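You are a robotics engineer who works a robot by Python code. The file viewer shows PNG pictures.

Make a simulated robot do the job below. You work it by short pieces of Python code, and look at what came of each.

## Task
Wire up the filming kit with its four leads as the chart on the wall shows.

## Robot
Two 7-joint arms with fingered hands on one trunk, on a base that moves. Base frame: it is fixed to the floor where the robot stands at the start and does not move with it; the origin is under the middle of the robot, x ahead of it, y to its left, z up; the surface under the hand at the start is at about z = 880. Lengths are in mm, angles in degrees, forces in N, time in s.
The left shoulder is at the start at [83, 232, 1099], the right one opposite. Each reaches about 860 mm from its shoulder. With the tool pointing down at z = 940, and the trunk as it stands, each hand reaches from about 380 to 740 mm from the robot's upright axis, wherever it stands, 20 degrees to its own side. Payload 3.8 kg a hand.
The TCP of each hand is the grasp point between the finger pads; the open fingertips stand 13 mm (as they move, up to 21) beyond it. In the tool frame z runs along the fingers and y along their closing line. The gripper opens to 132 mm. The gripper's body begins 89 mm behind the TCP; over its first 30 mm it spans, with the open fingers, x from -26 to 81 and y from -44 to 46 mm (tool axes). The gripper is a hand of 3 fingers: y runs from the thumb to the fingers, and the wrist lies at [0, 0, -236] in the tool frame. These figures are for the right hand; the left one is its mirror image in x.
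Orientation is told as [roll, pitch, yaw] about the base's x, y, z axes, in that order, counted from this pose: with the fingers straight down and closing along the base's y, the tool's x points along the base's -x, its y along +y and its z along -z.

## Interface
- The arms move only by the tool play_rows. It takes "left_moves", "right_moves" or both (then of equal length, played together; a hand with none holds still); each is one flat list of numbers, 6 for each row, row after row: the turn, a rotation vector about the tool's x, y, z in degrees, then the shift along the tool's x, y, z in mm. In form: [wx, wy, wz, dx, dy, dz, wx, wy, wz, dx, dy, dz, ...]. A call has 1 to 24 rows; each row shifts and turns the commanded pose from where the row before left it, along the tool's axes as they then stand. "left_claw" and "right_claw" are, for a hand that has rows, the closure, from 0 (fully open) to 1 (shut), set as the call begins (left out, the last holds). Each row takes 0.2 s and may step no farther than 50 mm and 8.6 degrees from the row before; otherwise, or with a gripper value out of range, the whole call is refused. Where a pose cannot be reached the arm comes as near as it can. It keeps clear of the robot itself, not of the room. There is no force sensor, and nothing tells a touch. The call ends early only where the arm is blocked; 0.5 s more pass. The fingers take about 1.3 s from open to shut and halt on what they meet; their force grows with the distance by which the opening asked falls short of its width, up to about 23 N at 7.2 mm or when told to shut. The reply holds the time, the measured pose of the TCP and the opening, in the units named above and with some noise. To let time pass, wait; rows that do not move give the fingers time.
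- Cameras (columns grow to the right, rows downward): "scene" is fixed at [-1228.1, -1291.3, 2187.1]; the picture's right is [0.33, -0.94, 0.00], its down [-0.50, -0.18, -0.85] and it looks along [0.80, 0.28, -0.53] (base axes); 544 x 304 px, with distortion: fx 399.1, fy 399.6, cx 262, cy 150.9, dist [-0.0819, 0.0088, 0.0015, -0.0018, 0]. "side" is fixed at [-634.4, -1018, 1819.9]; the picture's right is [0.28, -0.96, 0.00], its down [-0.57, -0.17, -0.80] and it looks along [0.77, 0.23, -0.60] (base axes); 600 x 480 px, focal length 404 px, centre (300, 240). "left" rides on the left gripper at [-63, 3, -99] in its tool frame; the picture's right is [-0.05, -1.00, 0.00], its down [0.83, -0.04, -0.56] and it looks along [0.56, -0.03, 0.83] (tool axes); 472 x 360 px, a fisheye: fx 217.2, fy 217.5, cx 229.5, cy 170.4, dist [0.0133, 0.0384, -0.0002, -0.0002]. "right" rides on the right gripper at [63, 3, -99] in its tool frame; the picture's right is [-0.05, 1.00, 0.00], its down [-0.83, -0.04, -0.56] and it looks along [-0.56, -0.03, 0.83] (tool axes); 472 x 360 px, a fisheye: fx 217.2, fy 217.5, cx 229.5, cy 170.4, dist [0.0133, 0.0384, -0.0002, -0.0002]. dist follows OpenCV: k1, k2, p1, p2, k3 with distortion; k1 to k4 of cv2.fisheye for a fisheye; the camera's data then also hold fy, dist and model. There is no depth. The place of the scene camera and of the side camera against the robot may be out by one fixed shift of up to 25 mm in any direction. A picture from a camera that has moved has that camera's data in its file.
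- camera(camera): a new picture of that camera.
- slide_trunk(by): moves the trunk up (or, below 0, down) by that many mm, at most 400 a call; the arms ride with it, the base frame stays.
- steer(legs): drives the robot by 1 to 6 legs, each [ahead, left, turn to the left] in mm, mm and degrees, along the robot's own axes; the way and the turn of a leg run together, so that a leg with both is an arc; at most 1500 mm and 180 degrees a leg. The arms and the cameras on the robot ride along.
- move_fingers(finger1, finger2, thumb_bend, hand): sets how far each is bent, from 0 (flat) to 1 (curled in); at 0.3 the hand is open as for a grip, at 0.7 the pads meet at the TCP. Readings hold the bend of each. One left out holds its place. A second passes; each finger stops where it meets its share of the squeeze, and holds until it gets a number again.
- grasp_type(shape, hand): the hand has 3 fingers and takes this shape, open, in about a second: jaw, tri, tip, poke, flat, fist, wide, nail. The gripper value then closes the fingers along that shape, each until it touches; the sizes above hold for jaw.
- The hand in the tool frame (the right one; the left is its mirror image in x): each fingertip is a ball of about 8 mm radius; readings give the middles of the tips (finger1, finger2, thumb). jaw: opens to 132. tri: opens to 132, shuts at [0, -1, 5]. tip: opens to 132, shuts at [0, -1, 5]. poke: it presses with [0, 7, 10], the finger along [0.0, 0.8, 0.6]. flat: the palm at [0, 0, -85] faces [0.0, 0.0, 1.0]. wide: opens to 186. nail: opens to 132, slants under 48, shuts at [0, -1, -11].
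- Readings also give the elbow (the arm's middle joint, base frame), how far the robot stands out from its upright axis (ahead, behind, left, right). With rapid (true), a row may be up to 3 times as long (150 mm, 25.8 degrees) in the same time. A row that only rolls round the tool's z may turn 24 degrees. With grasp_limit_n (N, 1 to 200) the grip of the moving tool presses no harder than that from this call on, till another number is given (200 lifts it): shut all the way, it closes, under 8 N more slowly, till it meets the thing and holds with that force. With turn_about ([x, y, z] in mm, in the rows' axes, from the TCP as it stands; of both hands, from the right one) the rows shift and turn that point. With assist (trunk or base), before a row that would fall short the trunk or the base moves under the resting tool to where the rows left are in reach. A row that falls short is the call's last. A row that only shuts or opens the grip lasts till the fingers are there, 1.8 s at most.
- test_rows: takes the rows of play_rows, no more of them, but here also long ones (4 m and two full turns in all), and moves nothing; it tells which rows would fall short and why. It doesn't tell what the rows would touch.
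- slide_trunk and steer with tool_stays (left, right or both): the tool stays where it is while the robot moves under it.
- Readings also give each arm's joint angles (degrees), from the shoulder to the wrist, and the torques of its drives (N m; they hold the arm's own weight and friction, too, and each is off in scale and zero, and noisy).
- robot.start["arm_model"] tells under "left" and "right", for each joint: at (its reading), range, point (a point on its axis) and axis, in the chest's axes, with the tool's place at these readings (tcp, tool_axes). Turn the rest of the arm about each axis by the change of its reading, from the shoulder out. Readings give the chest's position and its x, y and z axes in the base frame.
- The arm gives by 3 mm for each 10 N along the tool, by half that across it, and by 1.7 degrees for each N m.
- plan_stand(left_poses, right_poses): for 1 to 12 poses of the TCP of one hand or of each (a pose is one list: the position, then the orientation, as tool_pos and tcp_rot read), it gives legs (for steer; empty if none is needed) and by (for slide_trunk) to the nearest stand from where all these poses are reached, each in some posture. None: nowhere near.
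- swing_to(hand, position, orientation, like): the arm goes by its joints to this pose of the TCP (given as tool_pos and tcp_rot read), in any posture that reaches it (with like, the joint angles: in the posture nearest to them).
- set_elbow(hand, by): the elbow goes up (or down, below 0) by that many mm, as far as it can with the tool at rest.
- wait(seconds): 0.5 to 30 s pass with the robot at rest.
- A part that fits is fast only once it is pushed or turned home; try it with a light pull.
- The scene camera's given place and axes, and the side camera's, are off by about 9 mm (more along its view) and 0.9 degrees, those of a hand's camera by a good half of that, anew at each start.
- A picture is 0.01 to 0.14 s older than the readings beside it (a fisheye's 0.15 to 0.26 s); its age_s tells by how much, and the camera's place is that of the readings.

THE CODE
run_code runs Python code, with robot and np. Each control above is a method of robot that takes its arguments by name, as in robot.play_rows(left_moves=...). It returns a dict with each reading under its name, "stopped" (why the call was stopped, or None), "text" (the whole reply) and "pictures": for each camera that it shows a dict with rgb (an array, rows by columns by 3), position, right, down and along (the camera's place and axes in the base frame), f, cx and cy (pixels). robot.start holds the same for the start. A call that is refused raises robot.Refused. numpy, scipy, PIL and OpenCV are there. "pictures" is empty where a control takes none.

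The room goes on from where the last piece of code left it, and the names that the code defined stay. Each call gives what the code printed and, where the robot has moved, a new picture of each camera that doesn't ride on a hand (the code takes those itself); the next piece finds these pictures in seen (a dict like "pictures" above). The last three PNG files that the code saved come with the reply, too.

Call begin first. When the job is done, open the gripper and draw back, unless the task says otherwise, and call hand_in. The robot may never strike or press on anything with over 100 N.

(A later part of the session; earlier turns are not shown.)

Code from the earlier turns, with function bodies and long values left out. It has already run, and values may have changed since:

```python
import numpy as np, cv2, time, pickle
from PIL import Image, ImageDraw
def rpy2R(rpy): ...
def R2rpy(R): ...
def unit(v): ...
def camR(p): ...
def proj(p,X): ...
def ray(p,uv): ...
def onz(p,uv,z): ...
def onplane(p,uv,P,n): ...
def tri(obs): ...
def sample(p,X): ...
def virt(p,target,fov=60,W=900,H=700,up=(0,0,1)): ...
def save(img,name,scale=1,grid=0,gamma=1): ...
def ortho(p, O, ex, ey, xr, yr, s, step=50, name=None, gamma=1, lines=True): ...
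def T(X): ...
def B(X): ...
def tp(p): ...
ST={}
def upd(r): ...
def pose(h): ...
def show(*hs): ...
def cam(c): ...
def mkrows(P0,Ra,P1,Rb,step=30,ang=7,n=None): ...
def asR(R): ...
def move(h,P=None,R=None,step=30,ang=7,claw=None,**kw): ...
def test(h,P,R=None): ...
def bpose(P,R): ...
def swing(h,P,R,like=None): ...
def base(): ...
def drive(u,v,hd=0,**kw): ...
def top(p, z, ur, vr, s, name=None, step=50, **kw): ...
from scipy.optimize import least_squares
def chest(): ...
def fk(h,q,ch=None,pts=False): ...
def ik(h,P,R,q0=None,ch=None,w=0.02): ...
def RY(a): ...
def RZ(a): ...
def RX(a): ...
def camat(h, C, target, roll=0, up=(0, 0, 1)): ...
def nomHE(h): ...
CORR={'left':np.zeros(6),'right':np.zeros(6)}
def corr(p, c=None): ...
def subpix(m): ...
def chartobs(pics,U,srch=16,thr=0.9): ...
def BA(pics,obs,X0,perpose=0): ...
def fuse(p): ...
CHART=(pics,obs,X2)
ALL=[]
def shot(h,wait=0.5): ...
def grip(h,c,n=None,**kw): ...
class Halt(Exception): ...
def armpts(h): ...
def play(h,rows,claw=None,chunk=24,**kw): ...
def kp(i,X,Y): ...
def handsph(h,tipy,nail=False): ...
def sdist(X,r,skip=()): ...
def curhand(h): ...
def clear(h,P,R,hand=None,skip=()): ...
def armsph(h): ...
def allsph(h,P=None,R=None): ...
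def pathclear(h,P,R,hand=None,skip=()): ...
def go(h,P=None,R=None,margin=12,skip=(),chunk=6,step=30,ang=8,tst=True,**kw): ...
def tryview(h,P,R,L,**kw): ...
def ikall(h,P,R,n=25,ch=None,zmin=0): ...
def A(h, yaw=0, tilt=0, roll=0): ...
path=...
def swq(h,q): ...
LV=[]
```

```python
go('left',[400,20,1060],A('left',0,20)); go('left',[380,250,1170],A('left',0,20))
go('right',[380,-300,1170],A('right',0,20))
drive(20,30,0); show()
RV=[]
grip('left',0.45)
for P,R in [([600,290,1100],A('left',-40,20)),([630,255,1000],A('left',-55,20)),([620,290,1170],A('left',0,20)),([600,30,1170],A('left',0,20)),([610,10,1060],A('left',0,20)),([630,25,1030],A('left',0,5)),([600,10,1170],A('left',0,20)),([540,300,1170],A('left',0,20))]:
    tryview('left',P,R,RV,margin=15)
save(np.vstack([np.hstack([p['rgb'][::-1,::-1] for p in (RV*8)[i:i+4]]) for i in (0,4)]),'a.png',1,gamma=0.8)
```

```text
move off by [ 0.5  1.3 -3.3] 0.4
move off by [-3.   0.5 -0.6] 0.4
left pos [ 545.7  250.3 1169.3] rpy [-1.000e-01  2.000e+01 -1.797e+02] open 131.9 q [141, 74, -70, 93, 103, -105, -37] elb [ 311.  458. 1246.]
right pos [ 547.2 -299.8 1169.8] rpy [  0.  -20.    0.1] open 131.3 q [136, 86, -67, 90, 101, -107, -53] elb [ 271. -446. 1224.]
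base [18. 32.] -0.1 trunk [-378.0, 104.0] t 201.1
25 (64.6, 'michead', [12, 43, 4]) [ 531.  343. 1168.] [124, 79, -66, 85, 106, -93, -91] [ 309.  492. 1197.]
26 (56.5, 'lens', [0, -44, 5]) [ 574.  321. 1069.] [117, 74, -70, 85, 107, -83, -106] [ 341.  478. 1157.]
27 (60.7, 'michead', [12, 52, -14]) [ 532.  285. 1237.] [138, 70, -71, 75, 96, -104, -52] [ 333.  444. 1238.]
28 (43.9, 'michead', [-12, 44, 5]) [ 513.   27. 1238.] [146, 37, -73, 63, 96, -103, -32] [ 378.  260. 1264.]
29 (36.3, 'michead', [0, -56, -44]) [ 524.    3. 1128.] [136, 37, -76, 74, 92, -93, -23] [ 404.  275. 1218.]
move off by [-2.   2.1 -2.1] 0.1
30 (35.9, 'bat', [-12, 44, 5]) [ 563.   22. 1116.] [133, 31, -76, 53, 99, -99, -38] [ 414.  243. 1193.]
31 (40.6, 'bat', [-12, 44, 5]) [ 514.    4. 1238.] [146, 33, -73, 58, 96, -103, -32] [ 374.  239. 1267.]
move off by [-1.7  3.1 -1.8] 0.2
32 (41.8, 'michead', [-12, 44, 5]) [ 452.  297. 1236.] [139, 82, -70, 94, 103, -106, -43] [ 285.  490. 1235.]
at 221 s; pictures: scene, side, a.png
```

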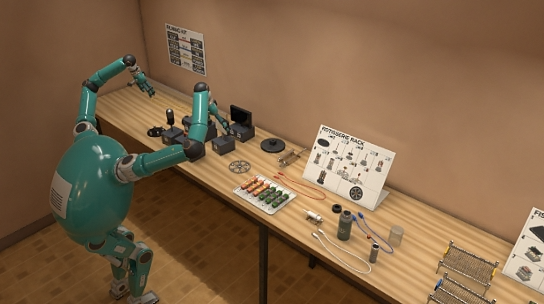

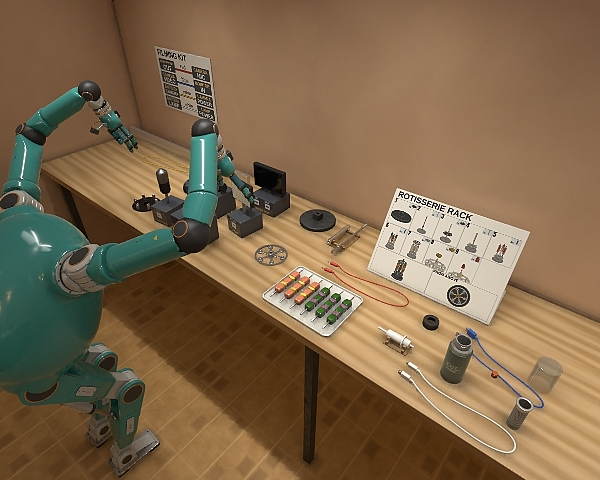

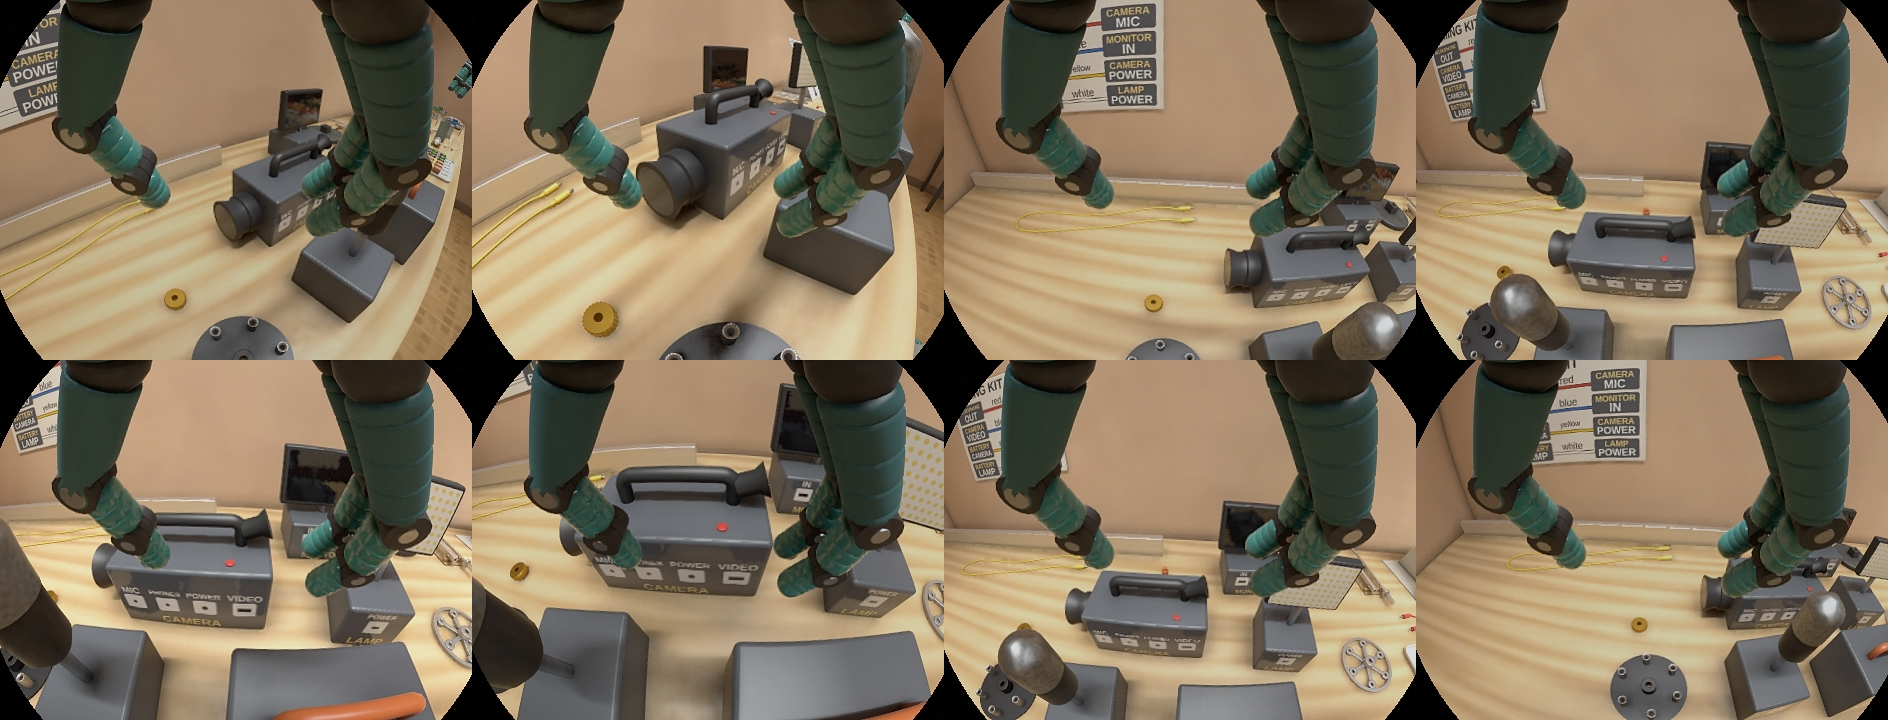

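```python
go('left',[470,330,1170],A('left',0,20))
drive(110,0,0); show()
grip('right',0.3)
RV2=[]
for P,R in [([620,-170,1090],A('right',0,5)),([600,-250,1010],A('right',30,20)),([620,-270,960],A('right',45,30)),([700,-340,1060],A('right',70,20)),([790,-290,1010],A('right',85,20)),([790,-300,1170],A('right',70,10)),([790,-80,1190],A('right',0,8)),([760,-10,1130],A('right',-20,15)),([640,-50,1090],A('right',0,20))]:
    tryview('right',P,R,RV2,margin=15)
save(np.vstack([np.hstack([p['rgb'][::-1,::-1] for p in (RV2*9)[i:i+3]]) for i in (0,3,6)]),'a.png',1.2,gamma=0.8)
```

```text
left pos [ 560.1  299.2 1169.3] rpy [  0.   20.1 179.8] open 72.5 q [140, 92, -65, 107, 109, -108, -40] elb [ 328.  495. 1222.]
right pos [ 638.2 -331.1 1170.8] rpy [  0.  -20.    0.1] open 131.3 q [136, 86, -67, 90, 101, -107, -53] elb [ 363. -478. 1224.]
base [106.  -5.] -0.2 trunk [-378.0, 103.0] t 224.1
33 (50.1, 'panel', [-12, 54, 4]) [ 550. -168. 1177.] [132, 66, -69, 93, 109, -106, -30] [ 443. -403. 1216.]
34 (53.2, 'bat', [-12, 54, 4]) [ 522. -292. 1078.] [116, 93, -65, 118, 104, -82, -66] [ 342. -511. 1172.]
35 (56.9, 'lamp', [-12, 54, 4]) [ 547. -339. 1010.] [103, 101, -67, 118, 106, -60, -92] [ 301. -535. 1162.]
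36 (56.3, 'lamp', [-12, 54, 4]) [ 667. -426. 1125.] [118, 80, -66, 68, 113, -98, -139] [ 400. -471. 1169.]
37 (44.9, 'panel', [-12, 54, 4]) [ 781. -379. 1076.] [122, 50, -68, 21, 105, -103, -172] [ 497. -332. 1157.]
skip right hand would fall short: row 1 (row 1: joint 7 at its end (1 is at the shoulder); short by 135.0 mm and 15.0 degrees
skip path too near: (1.5, 'panel', [12, 59, -45])
skip path too near: (-8.2, 'panel', [12, 59, -45])
skip path too near: (-19.9, 'panel', [-12, 59, -11])
at 236 s; pictures: scene, side, a.png
```

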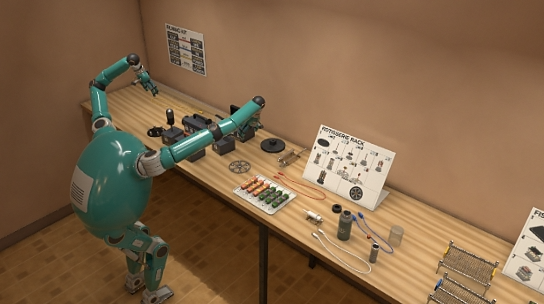

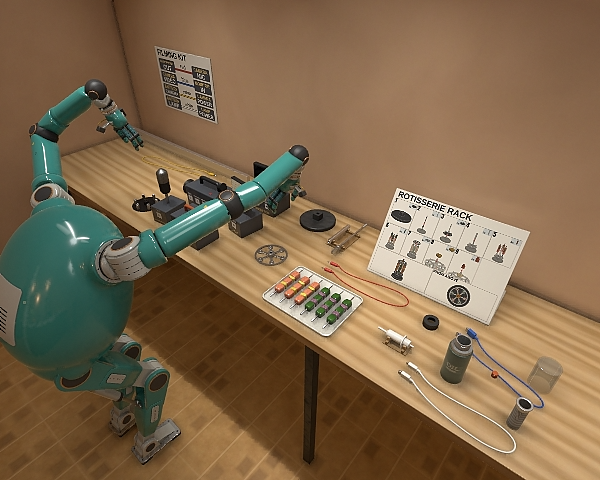

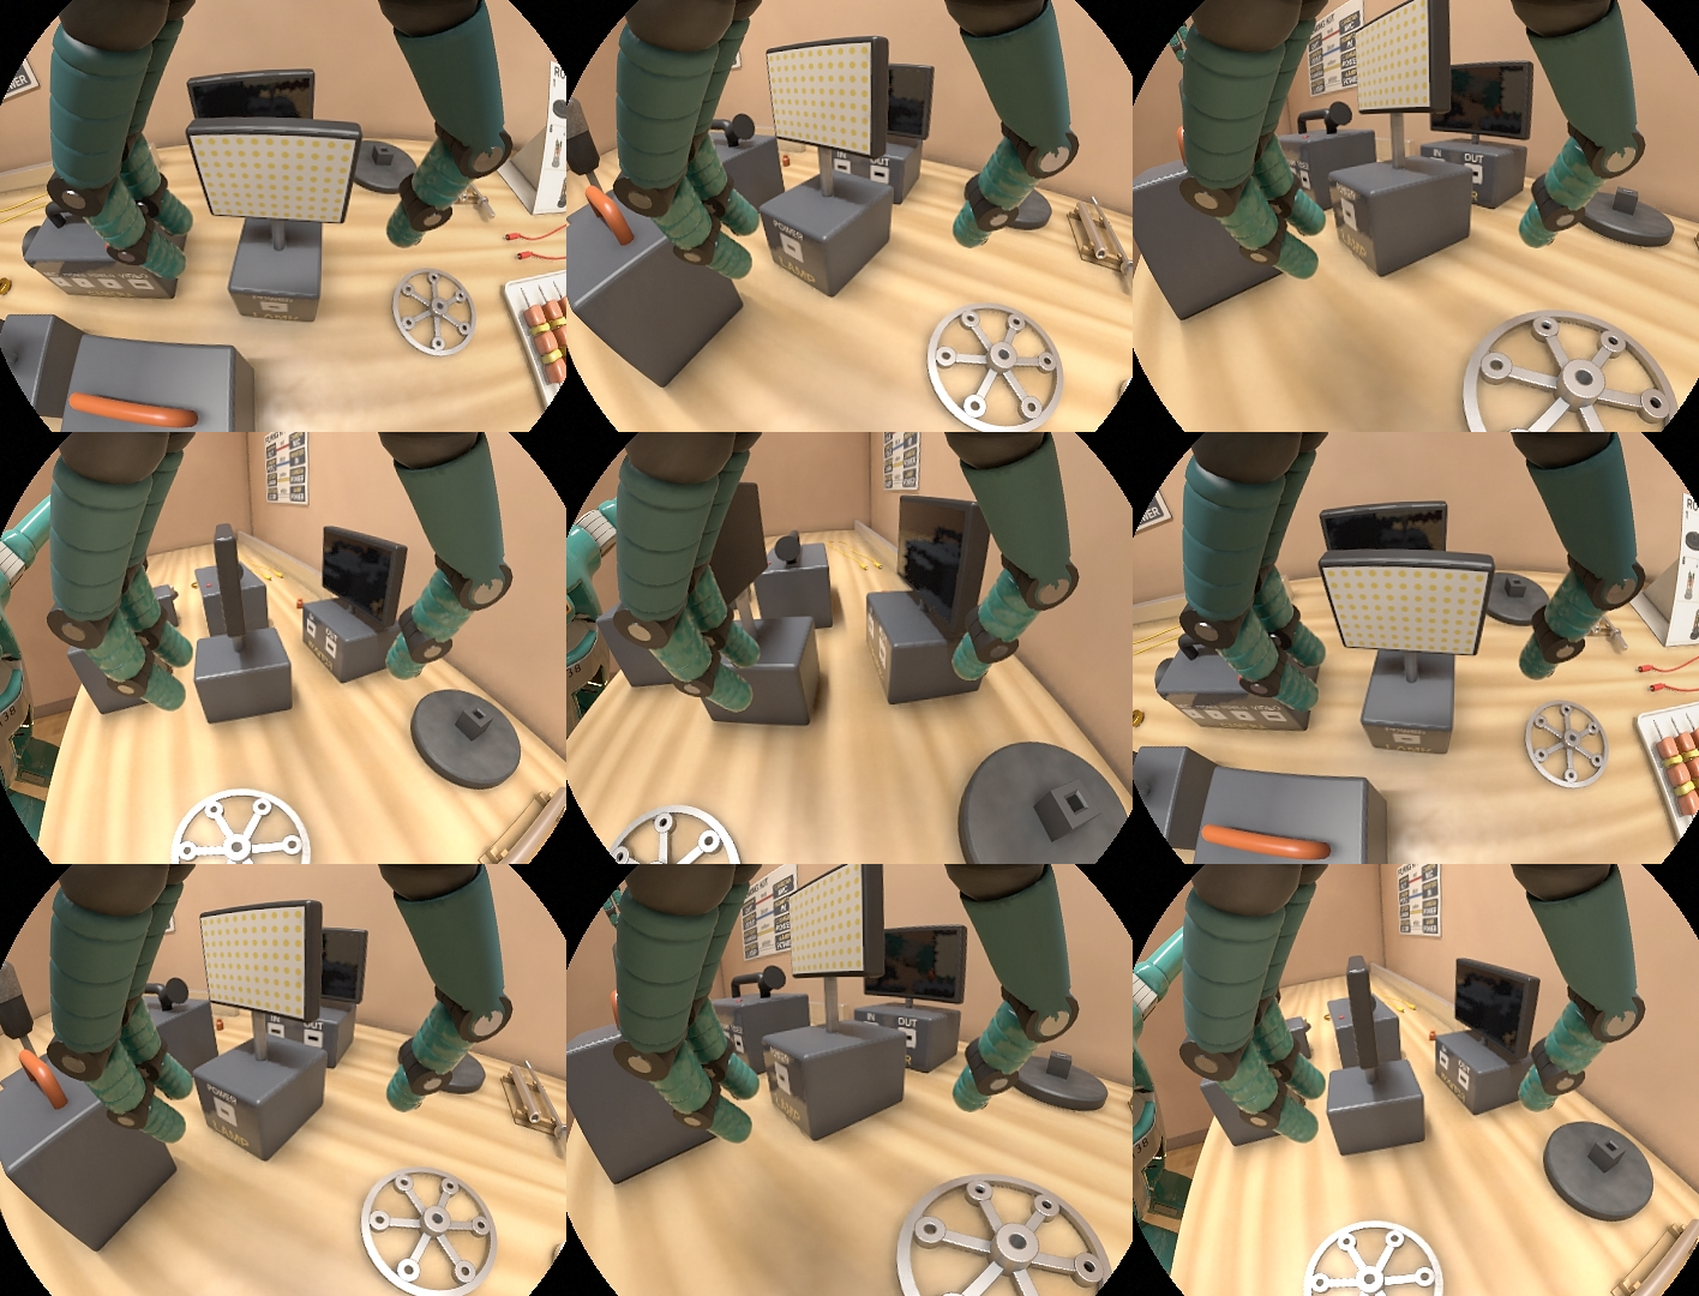

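```python
go('right',[700,-340,1060],A('right',60,20)); go('right',[690,-300,1180],A('right',20,20))
RV3=[]
for P,R in [([720,-60,1170],A('right',0,20)),([760,-10,1090],A('right',-25,22)),([660,-30,1080],A('right',-10,25)),([620,-120,1150],A('right',10,20))]:
    tryview('right',P,R,RV3,margin=15)
save(np.vstack([np.hstack([p['rgb'][::-1,::-1] for p in (RV3*9)[i:i+2]]) for i in (0,2)]),'a.png',1.6,gamma=0.8)
```

```text
move off by [-3.   1.3  3.3] 0.2
move off by [ 1.4 -1.  -3.3] 0.4
38 (59.9, 'panel', [0, -54, 4]) [ 631.  -59. 1234.] [143, 43, -73, 62, 95, -102, -39] [ 472. -268. 1260.]
39 (21.1, 'panel', [0, -54, 4]) [ 678.   31. 1153.] [140, 27, -79, 47, 87, -99, -17] [ 488. -185. 1227.]
40 (18.0, 'panel', [0, -60, -15]) [ 566.  -11. 1138.] [139, 46, -77, 92, 92, -96, -5] [ 478. -295. 1239.]
41 (37.4, 'panel', [0, -54, 4]) [ 531. -131. 1216.] [140, 64, -68, 97, 104, -101, -32] [ 435. -384. 1251.]
at 247 s; pictures: scene, side, a.png
```

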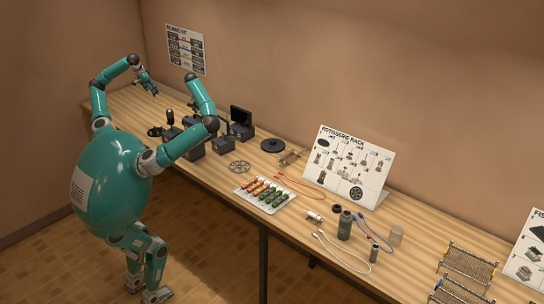

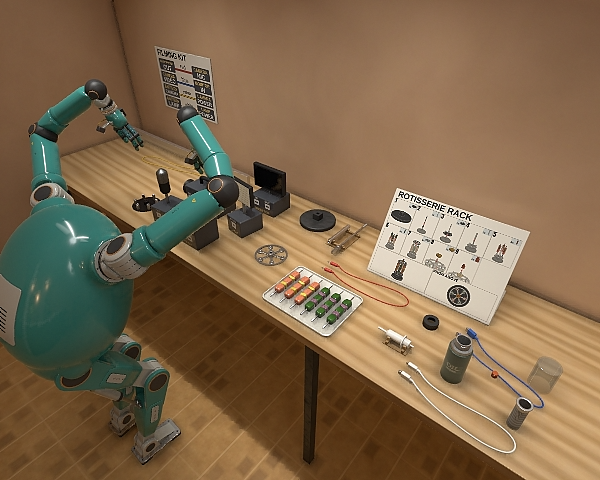

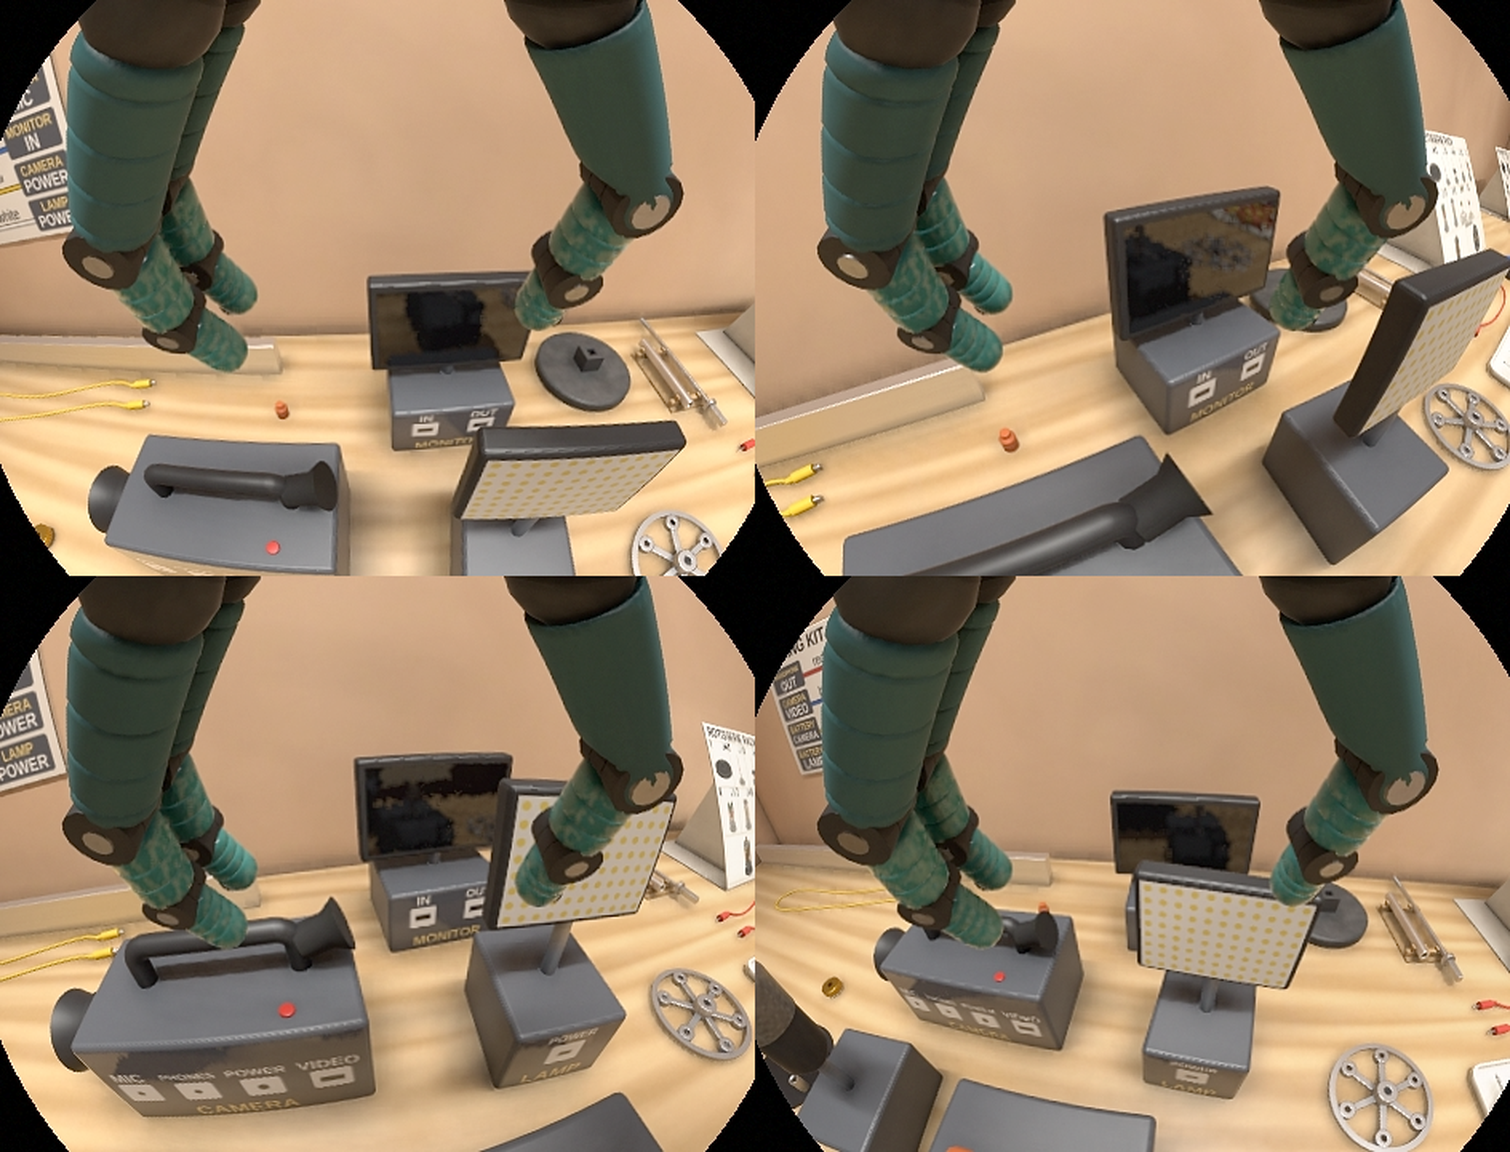

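```python
lib6 = r'''
def faceax(F): return RZ(F['yaw'])@[0,-1,0]
def faceX(F,s,z): return np.array([F['u'],F['v'],0])+s*faceax(F)+np.array([0,0,z])
def faceimg(p,F,sc=3,pad=12,name=None,step=0,gamma=1):
    return ortho(p,[F['u'],F['v'],0],faceax(F),[0,0,1],(-F['w']-pad,F['w']+pad),(868,968),sc,step,name,gamma,False)
def gray(im,s): return cv2.GaussianBlur(cv2.cvtColor(im,cv2.COLOR_RGB2GRAY).astype(np.float32),(0,0),s)
def viewang(p,F):
    d=faceX(F,0,925)-p['position']; return np.degrees(np.arccos(unit(d)@(RZ(F['yaw'])@[1,0,0]))),np.linalg.norm(d)
'''
open('lib6.py','w').write(lib6); exec(lib6)
FACE={'bat':dict(u=488,v=-60,yaw=0,w=70,ref=15),'mic':dict(u=512,v=126,yaw=-5,w=45,ref=20),'cam':dict(u=676,v=70,yaw=0,w=95,ref=29),'lamp':dict(u=651,v=-155,yaw=0,w=42,ref=40),'mon':dict(u=828,v=-132,yaw=0,w=62,ref=39)}
rows=[]
for k,F in FACE.items():
    c=sorted([(viewang(p,F)[1]/np.cos(np.radians(viewang(p,F)[0])),p['id']) for p in ALL if viewang(p,F)[0]<70])[:9]
    ims=[]
    for _,i in c:
        im=Image.fromarray(faceimg(corr(ALL[i]),F,2,gamma=0.7)); ImageDraw.Draw(im).text((2,2),str(i),fill=(0,255,255)); ims.append(np.array(im))
    r=np.hstack(ims)[:,:2000]; rows.append(np.pad(r,((0,0),(0,2000-r.shape[1]),(0,0))))
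save(np.vstack(rows),'a.png')
```

```text
at 247 s; pictures: a.png
```

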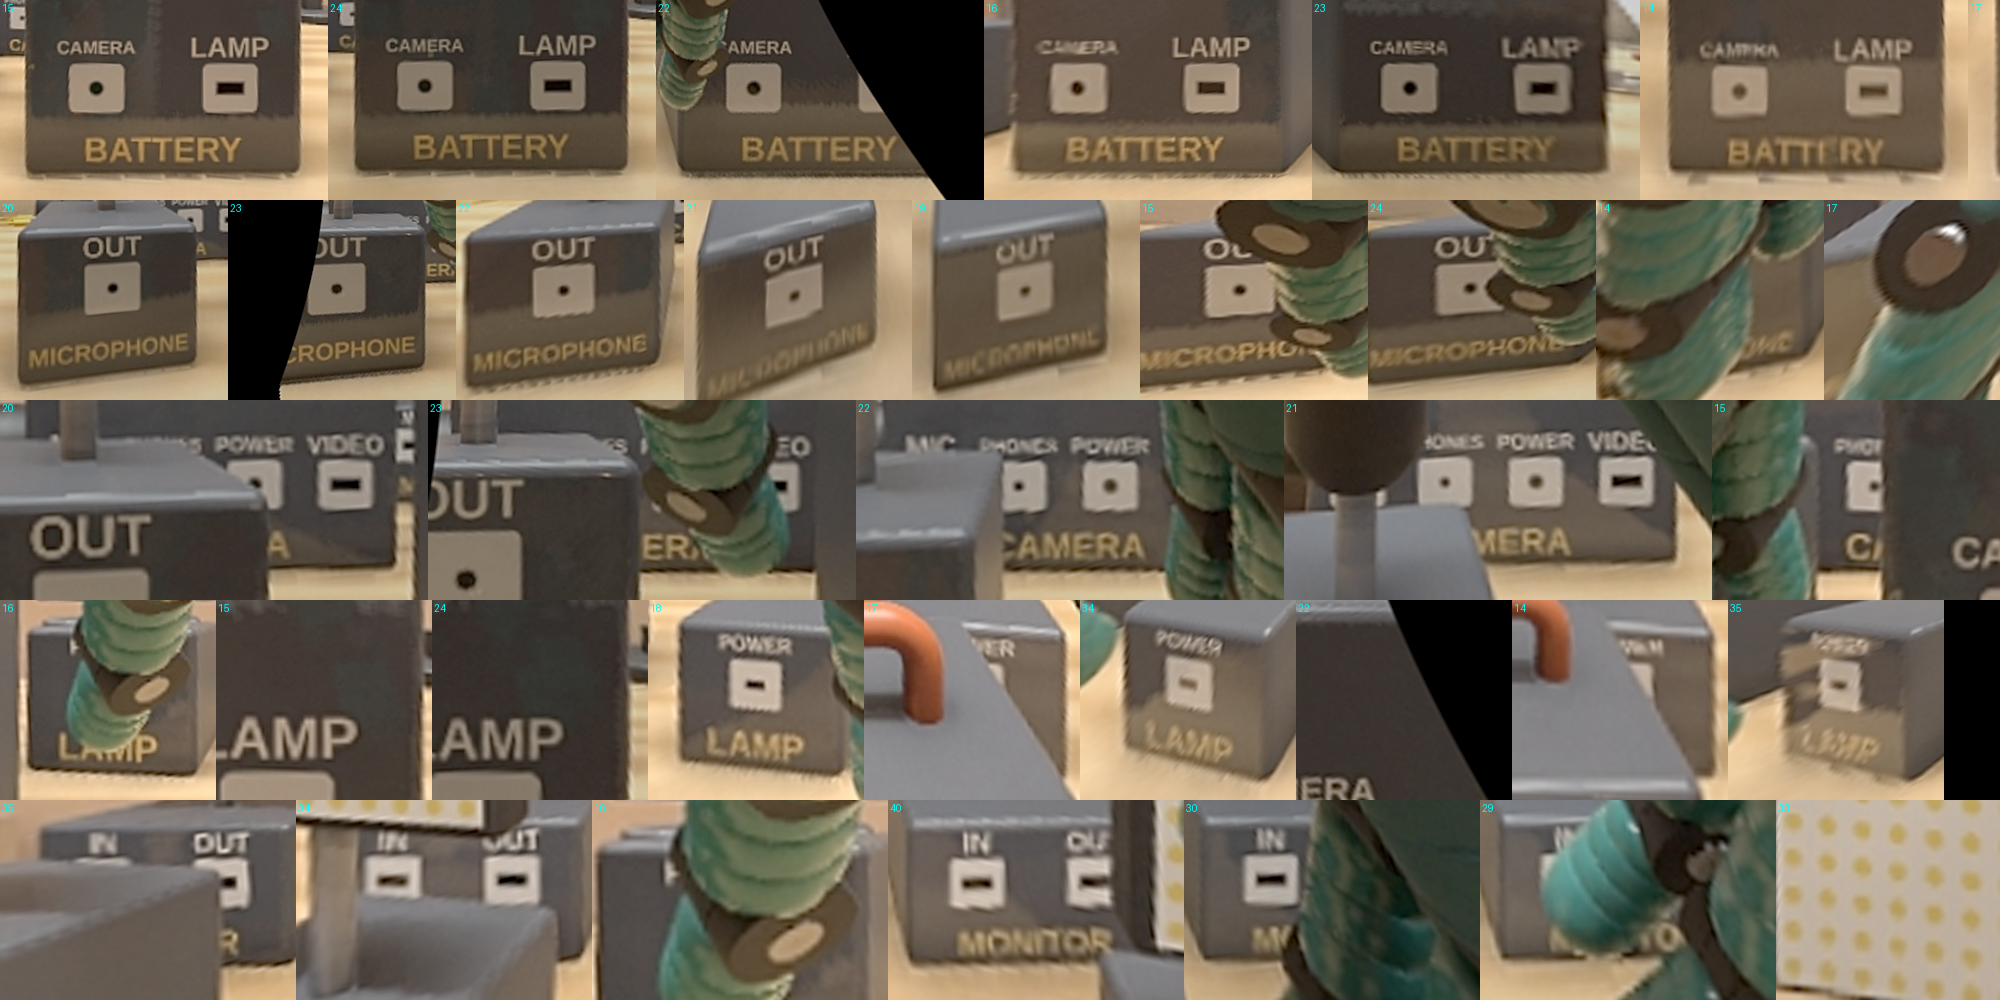

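```python
FACE['mic'].update(yaw=5,u=512,v=128); FACE['lamp'].update(yaw=-6,ref=18); FACE['cam'].update(ref=29); FACE['mon'].update(ref=39)
SOCK={'bat_cam':('bat',-34.),'bat_lamp':('bat',33.),'mic_out':('mic',0.),'cam_mic':('cam',-68.),'cam_ph':('cam',-23.),'cam_pow':('cam',22.),'cam_vid':('cam',67.),'lamp_pow':('lamp',0.),'mon_in':('mon',-30.),'mon_out':('mon',30.)}
HOLE={'bat_cam':(6.5,0),'bat_lamp':(13.5,6),'mic_out':(4.8,0),'cam_mic':(4.8,0),'cam_ph':(4.8,0),'cam_pow':(6.5,0),'cam_vid':(15,5.5),'lamp_pow':(9.7,4),'mon_in':(15,5.5),'mon_out':(15,5.5)}
SZ={k:925. for k in SOCK}
lib7 = r'''
def platetmpl(k,sc,blur):
    xs=np.arange(-18,18.01,1/sc); ys=np.arange(-14.667,14.68,1/sc); x,y=np.meshgrid(xs-xs.mean(),ys-ys.mean())
    def box(a,b,r): q=np.stack([np.abs(x)-a+r,np.abs(y)-b+r]); return np.linalg.norm(np.maximum(q,0),axis=0)+np.minimum(q.max(0),0)-r
    w,h=HOLE[k]; dh=np.hypot(x,y)-w/2 if h==0 else box(w/2,h/2,0.2)
    t=np.clip(0.5-box(14,12.5,3)*sc,0,1)*np.clip(0.5+dh*sc,0,1)
    return cv2.GaussianBlur(t.astype(np.float32),(0,0),blur)
def findplate(p,k,srch=6,sc=3):
    F=FACE[SOCK[k][0]]; s0=SOCK[k][1]; z0=SZ[k]
    t=platetmpl(k,sc,3.0); n=int(srch*sc)
    xs=(np.arange(t.shape[1]+2*n)-(t.shape[1]-1)/2-n)/sc; ys=-(np.arange(t.shape[0]+2*n)-(t.shape[0]-1)/2-n)/sc
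    u,v=np.meshgrid(xs,ys); X=faceX(F,s0,z0)+u[...,None]*faceax(F)+v[...,None]*np.array([0,0,1.])
    im=gray(sample(p,X),2.0); r=subpix(cv2.matchTemplate(im,t,cv2.TM_CCOEFF_NORMED))
    if r is None: return None
    return s0+(r[0]-n)/sc,z0-(r[1]-n)/sc,r[2]
'''
open('lib7.py','w').write(lib7); exec(lib7)
DP={}
def cp(p): return corr(p,CORR[p['hand']]+DP.get(p.get('id'),np.zeros(6)))
def faceobs(srch):
    O=[]; PT={}
    for k,(f,s0) in SOCK.items():
        F=FACE[f]; PT[k]=(f,s0,SZ[k])
        for p in ALL:
            a,d=viewang(p,F)
            if a>68 or d>420: continue
            r=findplate(cp(p),k,srch)
            if r and r[2]>0.86: O.append((p['id'],k,proj(cp(p),faceX(F,r[0],r[1]))))
    for f,F in FACE.items():
        ref=gray(faceimg(cp(ALL[F['ref']]),F,3,20),2.5); n=int(srch*3)
        for s0 in {'bat':[-28,0,28],'mic':[-26,0,26],'cam':[-25,0,25],'lamp':[-13,13],'mon':[-24,0,24]}[f]:
            z0=893; x=int((s0+F['w']+20)*3); y=int((968-z0)*3); t=ref[y-27:y+28,x-39:x+40]; k=(f,s0); o=[]
            for p in ALL:
                a,d=viewang(p,F)
                if a>62 or d>380: continue
                im=gray(faceimg(cp(p),F,3,20),2.5)
                r=subpix(cv2.matchTemplate(im[y-27-n:y+28+n,x-39-n:x+40+n],t,cv2.TM_CCOEFF_NORMED))
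                if r and r[2]>0.8: o.append((p['id'],k,proj(cp(p),faceX(F,s0+(r[0]-n)/3,z0-(r[1]-n)/3))))
            if len(o)>=3: O+=o; PT[k]=(f,s0,z0)
    return O,PT
def bigBA(O,PT):
    cpics,cobs,cX=CHART; cobs=cobs[cobs[:,1]%2==0]; cJ=sorted(set(cobs[:,1].astype(int))); cmap={j:i for i,j in enumerate(cJ)}
    ids=sorted(set(o[0] for o in O)); keys=list(PT); fs=list(FACE)
    n1=len(ids); n2=len(cpics); m=len(keys); mc=len(cJ)
    byp={i:([keys.index(o[1]) for o in O if o[0]==i],np.array([o[2] for o in O if o[0]==i])) for i in ids}
    byc={i:([cmap[int(j)] for j in cobs[cobs[:,0]==i,1]],cobs[cobs[:,0]==i,2:]) for i in range(n2)}
    def un(x):
        a=np.cumsum([0,12,10,2*m,3,2*mc,6*n1,6*n2]); return [x[a[i]:a[i+1]] for i in range(7)]
    def f(x):
        c,fa,sz,pl,yz,d1,d2=un(x); c={'left':c[:6],'right':c[6:]}; sz=sz.reshape(-1,2); yz=yz.reshape(-1,2); d1=d1.reshape(-1,6); d2=d2.reshape(-1,6)
        Fs={k:dict(FACE[k],u=fa[2*i],yaw=fa[2*i+1]) for i,k in enumerate(fs)}
        X=np.array([faceX(Fs[PT[k][0]],*sz[i]) for i,k in enumerate(keys)])
        Xc=np.c_[pl[0]+pl[1]*(yz[:,0]-520)/100+pl[2]*(yz[:,1]-1250)/100,yz]; r=[]
        for a,i in enumerate(ids): r.append(((proj(corr(ALL[i],c[ALL[i]['hand']]+d1[a]),X[byp[i][0]])-byp[i][1])/0.12).ravel())
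        for i in range(n2): r.append(((proj(corr(cpics[i],c[cpics[i]['hand']]+d2[i]),Xc[byc[i][0]])-byc[i][1])/0.1).ravel())
        sg=np.array([.4,.4,.4,.06,.06,.06])
        return np.r_[np.concatenate(r),(d1/sg).ravel(),(d2/sg).ravel(),x[:12]/np.tile([5,5,7,.6,.6,.6],2)]
    x0=np.r_[CORR['left'],CORR['right'],np.ravel([[FACE[k]['u'],FACE[k]['yaw']] for k in fs]),np.ravel([PT[k][1:] for k in keys]),1050.5,0,0,cX[cJ,1:].ravel(),np.ravel([DP.get(i,np.zeros(6)) for i in ids]),np.zeros(6*n2)]
    s=least_squares(f,x0,loss='soft_l1',f_scale=2,max_nfev=12)
    c,fa,sz,pl,yz,d1,d2=un(s.x); sd=un(np.sqrt(np.diag(np.linalg.inv(s.jac.T@s.jac))))
    CORR['left']=c[:6].copy(); CORR['right']=c[6:].copy()
    for i,k in enumerate(fs): FACE[k].update(u=fa[2*i],yaw=fa[2*i+1])
    for i,k in enumerate(keys):
        if k in SOCK: SOCK[k]=(SOCK[k][0],sz[2*i]); SZ[k]=sz[2*i+1]
    for a,i in enumerate(ids): DP[i]=d1[6*a:6*a+6].copy()
    print('HE',c.round(2),'\nsd',sd[0].round(2)); print('faces',fa.round(2),sd[1].round(2)); print('wall',pl.round(2),'res',np.median(np.abs(s.fun[:2*len(O)]))*0.12,'dsd',d1.reshape(-1,6).std(0).round(2),d2.reshape(-1,6).std(0).round(2))
    for i,k in enumerate(keys):
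        if k in SOCK: print(k,faceX(FACE[SOCK[k][0]],SOCK[k][1],SZ[k]).round(2),sd[2][2*i:2*i+2].round(2),sum(o[1]==k for o in O))
t0=time.time()
O,PT=faceobs(7); print(len(O),len(PT)); bigBA(O,PT); print(time.time()-t0)
```

```text
139 23
HE [-2.2   0.2   7.46  0.11 -0.19 -0.34 -0.79 -2.88  6.14 -0.46 -0.01 -0.22] 
sd [0.21 0.21 0.39 0.04 0.04 0.05 0.24 0.24 0.4  0.04 0.04 0.04]
faces [ 4.8779e+02  0.0000e+00  5.1087e+02  5.0400e+00  6.7642e+02  6.6000e-01
  6.5088e+02 -6.0400e+00  8.2806e+02  5.0000e-02] [0.28 0.1  0.38 0.27 0.45 0.18 0.37 0.82 1.28 1.32]
wall [ 1.05086e+03  3.60000e-01 -1.90000e-01] res 0.13885734714777698 dsd [0.1  0.08 0.09 0.15 0.14 0.17] [0.07 0.09 0.28 0.09 0.11 0.05]
bat_cam [487.79 -26.62 924.43] [0.21 0.26] 10
bat_lamp [487.79 -92.91 924.47] [0.24 0.27] 9
mic_out [510.91 127.52 924.25] [0.27 0.31] 7
cam_mic [675.63 138.21 925.16] [0.48 0.68] 6
cam_ph [676.14  93.72 925.4 ] [0.35 0.51] 7
cam_pow [676.66  48.54 925.39] [0.26 0.39] 8
cam_vid [677.19   3.04 925.3 ] [0.24 0.39] 8
lamp_pow [ 650.87 -155.07  925.04] [0.27 0.39] 8
mon_in [ 828.04 -102.14  925.28] [0.71 1.31] 4
mon_out [ 828.09 -162.04  925.12] [1.56 0.84] 2
22.537079334259033
at 247 s; pictures: none, as the robot has not moved
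```

```python
O,PT=faceobs(4); print(len(O),len(PT)); bigBA(O,PT)
rows=[]
for k,F in FACE.items():
    ids=sorted(set(o[0] for o in O if PT[o[1]][0]==k),key=lambda i:-sum(o[0]==i and PT[o[1]][0]==k for o in O)*1000+viewang(ALL[i],F)[1])[:6]
    print(k,ids)
    st=np.array([faceimg(cp(ALL[i]),F,5,gamma=0.7) for i in ids]); im=Image.fromarray(np.median(st,0).astype(np.uint8)); d=ImageDraw.Draw(im)
    for s,(f,s0) in SOCK.items():
        if f==k:
            x=(s0+F['w']+12)*5; y=(968-SZ[s])*5; d.line([(x-4,y),(x+4,y)],fill=(255,0,0)); d.line([(x,y-4),(x,y+4)],fill=(255,0,0))
    d.line([(0,88*5),(im.width,88*5)],fill=(0,255,255)); rows.append(np.array(im))
r1=np.hstack([rows[0],rows[1],rows[3]]); r2=np.hstack([rows[2],rows[4]]); W=max(r1.shape[1],r2.shape[1])
save(np.vstack([np.pad(r,((0,0),(0,W-r.shape[1]),(0,0))) for r in (r1,r2)]),'a.png')
```

```text
134 22
HE [-2.09  0.07  7.44  0.09 -0.21 -0.38 -0.9  -2.86  6.31 -0.45 -0.   -0.22] 
sd [0.2  0.2  0.38 0.03 0.03 0.04 0.22 0.23 0.39 0.04 0.04 0.04]
faces [ 4.8762e+02 -5.0000e-02  5.1037e+02  5.1000e+00  6.7647e+02  7.3000e-01
  6.5087e+02 -6.0600e+00  8.2820e+02 -2.0000e-02] [0.27 0.09 0.35 0.19 0.43 0.14 0.36 1.74 1.33 1.16]
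wall [ 1.05091e+03  3.40000e-01 -1.60000e-01] res 0.07159520153562937 dsd [0.2  0.13 0.19 0.14 0.13 0.14] [0.09 0.12 0.33 0.09 0.08 0.04]
bat_cam [487.65 -26.88 924.41] [0.21 0.26] 10
bat_lamp [487.59 -93.02 924.46] [0.23 0.27] 9
mic_out [510.44 127.21 924.08] [0.25 0.29] 7
cam_mic [675.61 138.24 925.27] [0.4  0.54] 6
cam_ph [676.17  94.29 925.61] [0.29 0.41] 7
cam_pow [676.74  48.74 925.53] [0.24 0.36] 8
cam_vid [677.32   3.07 925.34] [0.22 0.36] 8
lamp_pow [ 650.86 -155.1   925.09] [0.27 0.37] 8
mon_in [ 828.21 -102.27  925.68] [0.65 1.16] 4
mon_out [ 828.19 -162.14  925.22] [3.54 1.32] 1
bat [15, 24, 16, 23, 14, 22]
mic [20, 21, 22, 19, 16, 23]
cam [30, 29, 21, 40, 28, 31]
lamp [29, 18, 34, 30, 16, 41]
mon [39, 40, 38, 30, 34]
at 247 s; pictures: a.png
```

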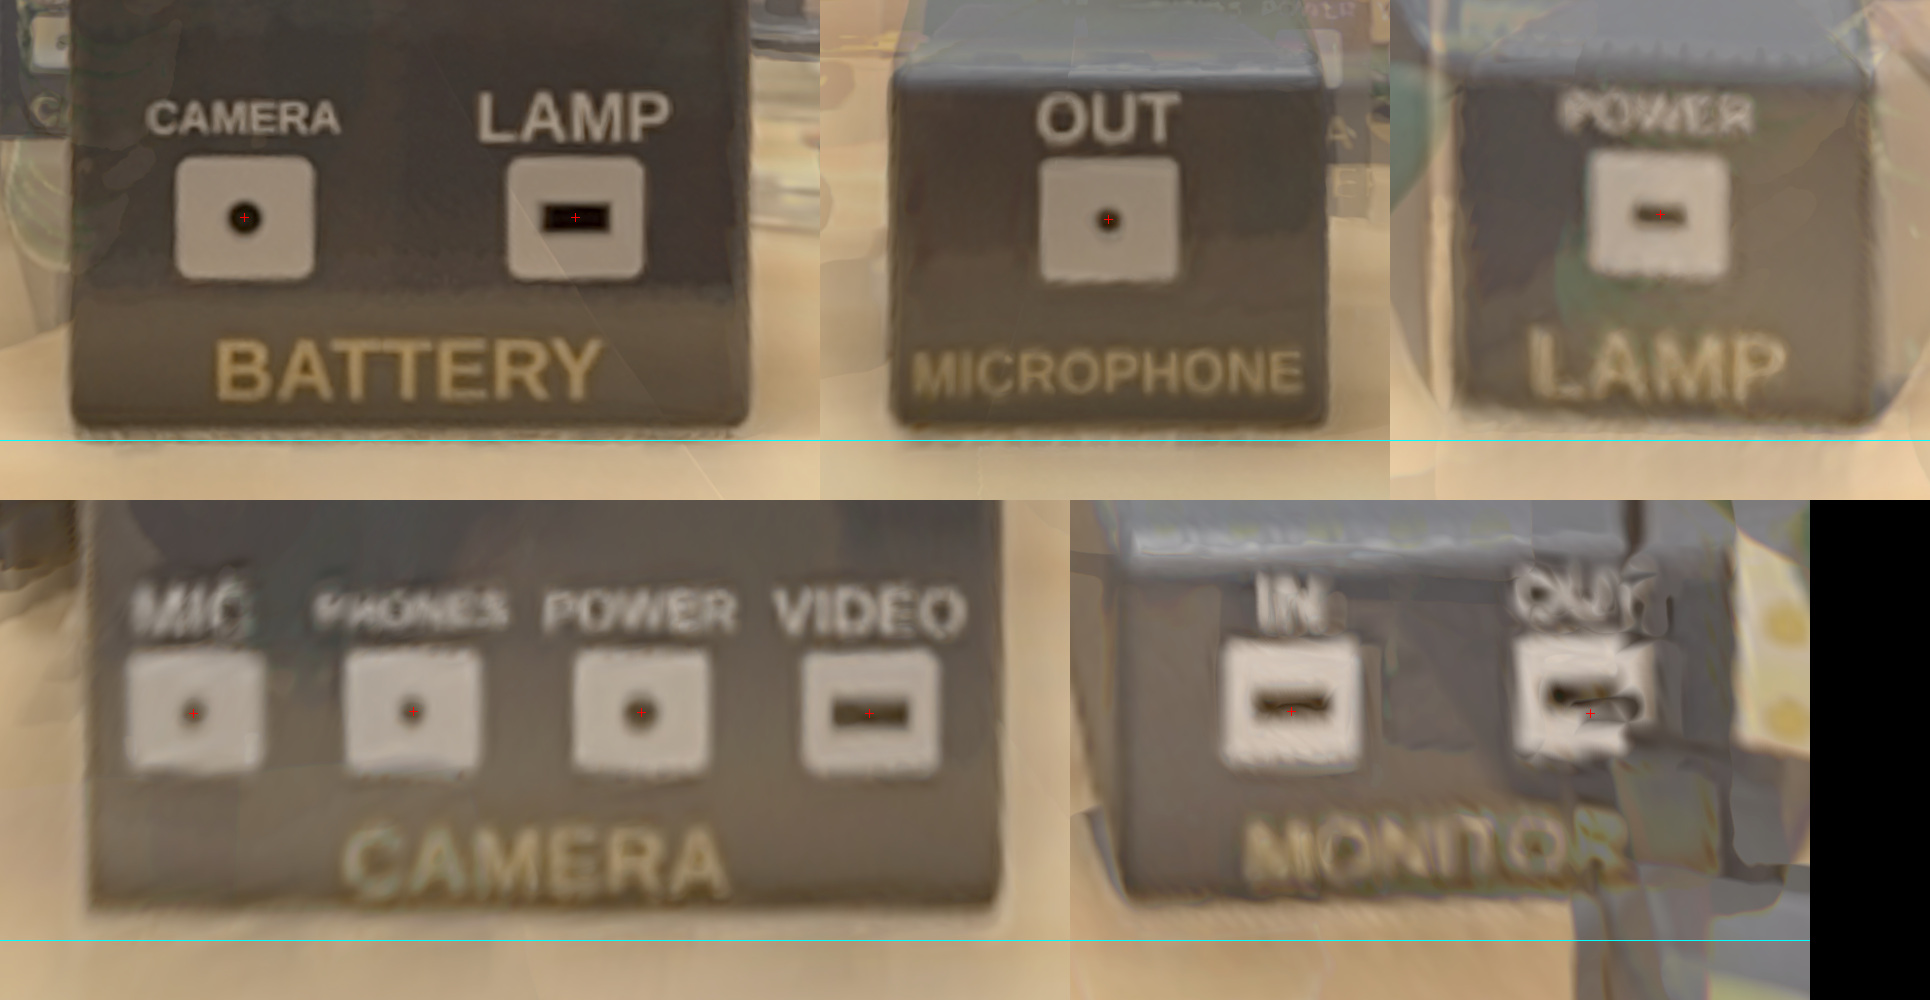

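```python
_ls=least_squares
class Res: pass
def gn(f,x0,it=6,c=2.0,eps=1e-4,**kw):
    x=np.array(x0,float)
    for k in range(it):
        r=f(x)
        if k<3 or k==it-1:
            J=np.empty((len(r),len(x)))
            for j in range(len(x)):
                y=x.copy(); y[j]+=eps; J[:,j]=(f(y)-r)/eps
        for m in range(8):
            if m==0: dx=np.zeros(len(x))
            w=1/np.sqrt(1+((r+J@dx)/c)**2) if m else np.ones(len(r))
            H=J.T@(J*w[:,None]); dx=-np.linalg.solve(H+1e-6*np.eye(len(x)),J.T@(w*r))
        x+=dx
        if np.abs(dx).max()<0.01: break
    s=Res(); s.x=x; s.fun=f(x); s.jac=np.vstack([J*np.sqrt(w)[:,None],1e-3*np.eye(len(x))]); return s
least_squares=lambda f,x0,**kw: gn(f,x0,it=3)
np.set_printoptions(suppress=True,linewidth=160)
try:
    for sr in (6,4):
        O,PT=faceobs(sr); print(len(O),len(PT)); bigBA(O,PT)
finally: least_squares=_ls
def facesheet():
    rows=[]
    for k,F in FACE.items():
        ids=sorted(set(o[0] for o in O if PT[o[1]][0]==k),key=lambda i:-sum(o[0]==i and PT[o[1]][0]==k for o in O)*1000+viewang(ALL[i],F)[1])[:5]
        st=np.array([faceimg(cp(ALL[i]),F,5,gamma=0.7) for i in ids]); im=Image.fromarray(np.median(st,0).astype(np.uint8)); d=ImageDraw.Draw(im)
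        for s,(f,s0) in SOCK.items():
            if f==k:
                x=(s0+F['w']+12)*5; y=(968-SZ[s])*5; d.line([(x-4,y),(x+4,y)],fill=(255,0,0)); d.line([(x,y-4),(x,y+4)],fill=(255,0,0))
        d.line([(0,88*5),(im.width,88*5)],fill=(0,255,255)); rows.append(np.array(im))
    r1=np.hstack([rows[0],rows[1],rows[3]]); r2=np.hstack([rows[2],rows[4]]); W=max(r1.shape[1],r2.shape[1])
    save(np.vstack([np.pad(r,((0,0),(0,W-r.shape[1]),(0,0))) for r in (r1,r2)]),'a.png')
facesheet()
```

```text
134 22
HE [-2.35  0.23  7.2   0.14 -0.14 -0.36 -0.66 -2.56  6.46 -0.48  0.01 -0.2 ] 
sd [0.19 0.19 0.34 0.03 0.03 0.04 0.2  0.21 0.35 0.03 0.03 0.04]
faces [487.25   0.13 508.95   5.61 678.13   0.45 651.46  -9.81 832.27   0.74] [0.25 0.08 0.29 0.18 0.32 0.12 0.29 1.03 0.59 0.53]
wall [1050.48    0.38   -0.2 ] res 0.043013506235986654 dsd [0.35 0.32 0.33 0.04 0.04 0.03] [0.37 0.46 0.54 0.03 0.05 0.05]
bat_cam [487.17 -26.44 925.  ] [0.19 0.25] 10
bat_lamp [487.33 -92.42 924.93] [0.21 0.25] 9
mic_out [509.01 127.31 924.92] [0.22 0.27] 7
cam_mic [677.58 140.25 924.09] [0.32 0.45] 6
cam_ph [677.93  95.85 924.46] [0.23 0.35] 7
cam_pow [678.29  49.8  924.63] [0.2  0.32] 8
cam_vid [678.65   3.74 924.75] [0.19 0.33] 8
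lamp_pow [ 651.55 -154.51  925.03] [0.23 0.32] 8
mon_in [ 831.9  -103.54  924.67] [0.39 0.73] 4
mon_out [ 832.67 -163.32  925.12] [0.36 0.45] 2
135 22
HE [-2.36  0.22  7.3   0.13 -0.13 -0.34 -0.63 -2.51  6.49 -0.47  0.01 -0.19] 
sd [0.19 0.19 0.34 0.03 0.03 0.04 0.2  0.21 0.34 0.03 0.03 0.04]
faces [487.23   0.14 508.91   5.57 678.12   0.52 651.56  -9.64 832.33   1.03] [0.24 0.08 0.29 0.22 0.31 0.12 0.27 1.12 0.38 0.23]
wall [1050.42    0.39   -0.17] res 0.04001837652576512 dsd [0.35 0.32 0.31 0.04 0.04 0.02] [0.37 0.46 0.54 0.03 0.05 0.04]
bat_cam [487.15 -26.39 925.01] [0.19 0.24] 10
bat_lamp [487.31 -92.35 924.9 ] [0.21 0.25] 9
mic_out [508.98 127.28 924.99] [0.22 0.27] 7
cam_mic [677.48 140.02 924.61] [0.32 0.45] 6
cam_ph [677.88  95.76 924.85] [0.23 0.35] 7
cam_pow [678.3   49.8  924.85] [0.2  0.31] 8
cam_vid [678.72   3.78 924.89] [0.19 0.32] 8
lamp_pow [ 651.66 -154.41  924.98] [0.22 0.3 ] 9
mon_in [ 831.81 -103.52  924.89] [0.26 0.41] 5
mon_out [ 832.89 -163.46  924.98] [0.3  0.39] 3
at 247 s; pictures: a.png
```

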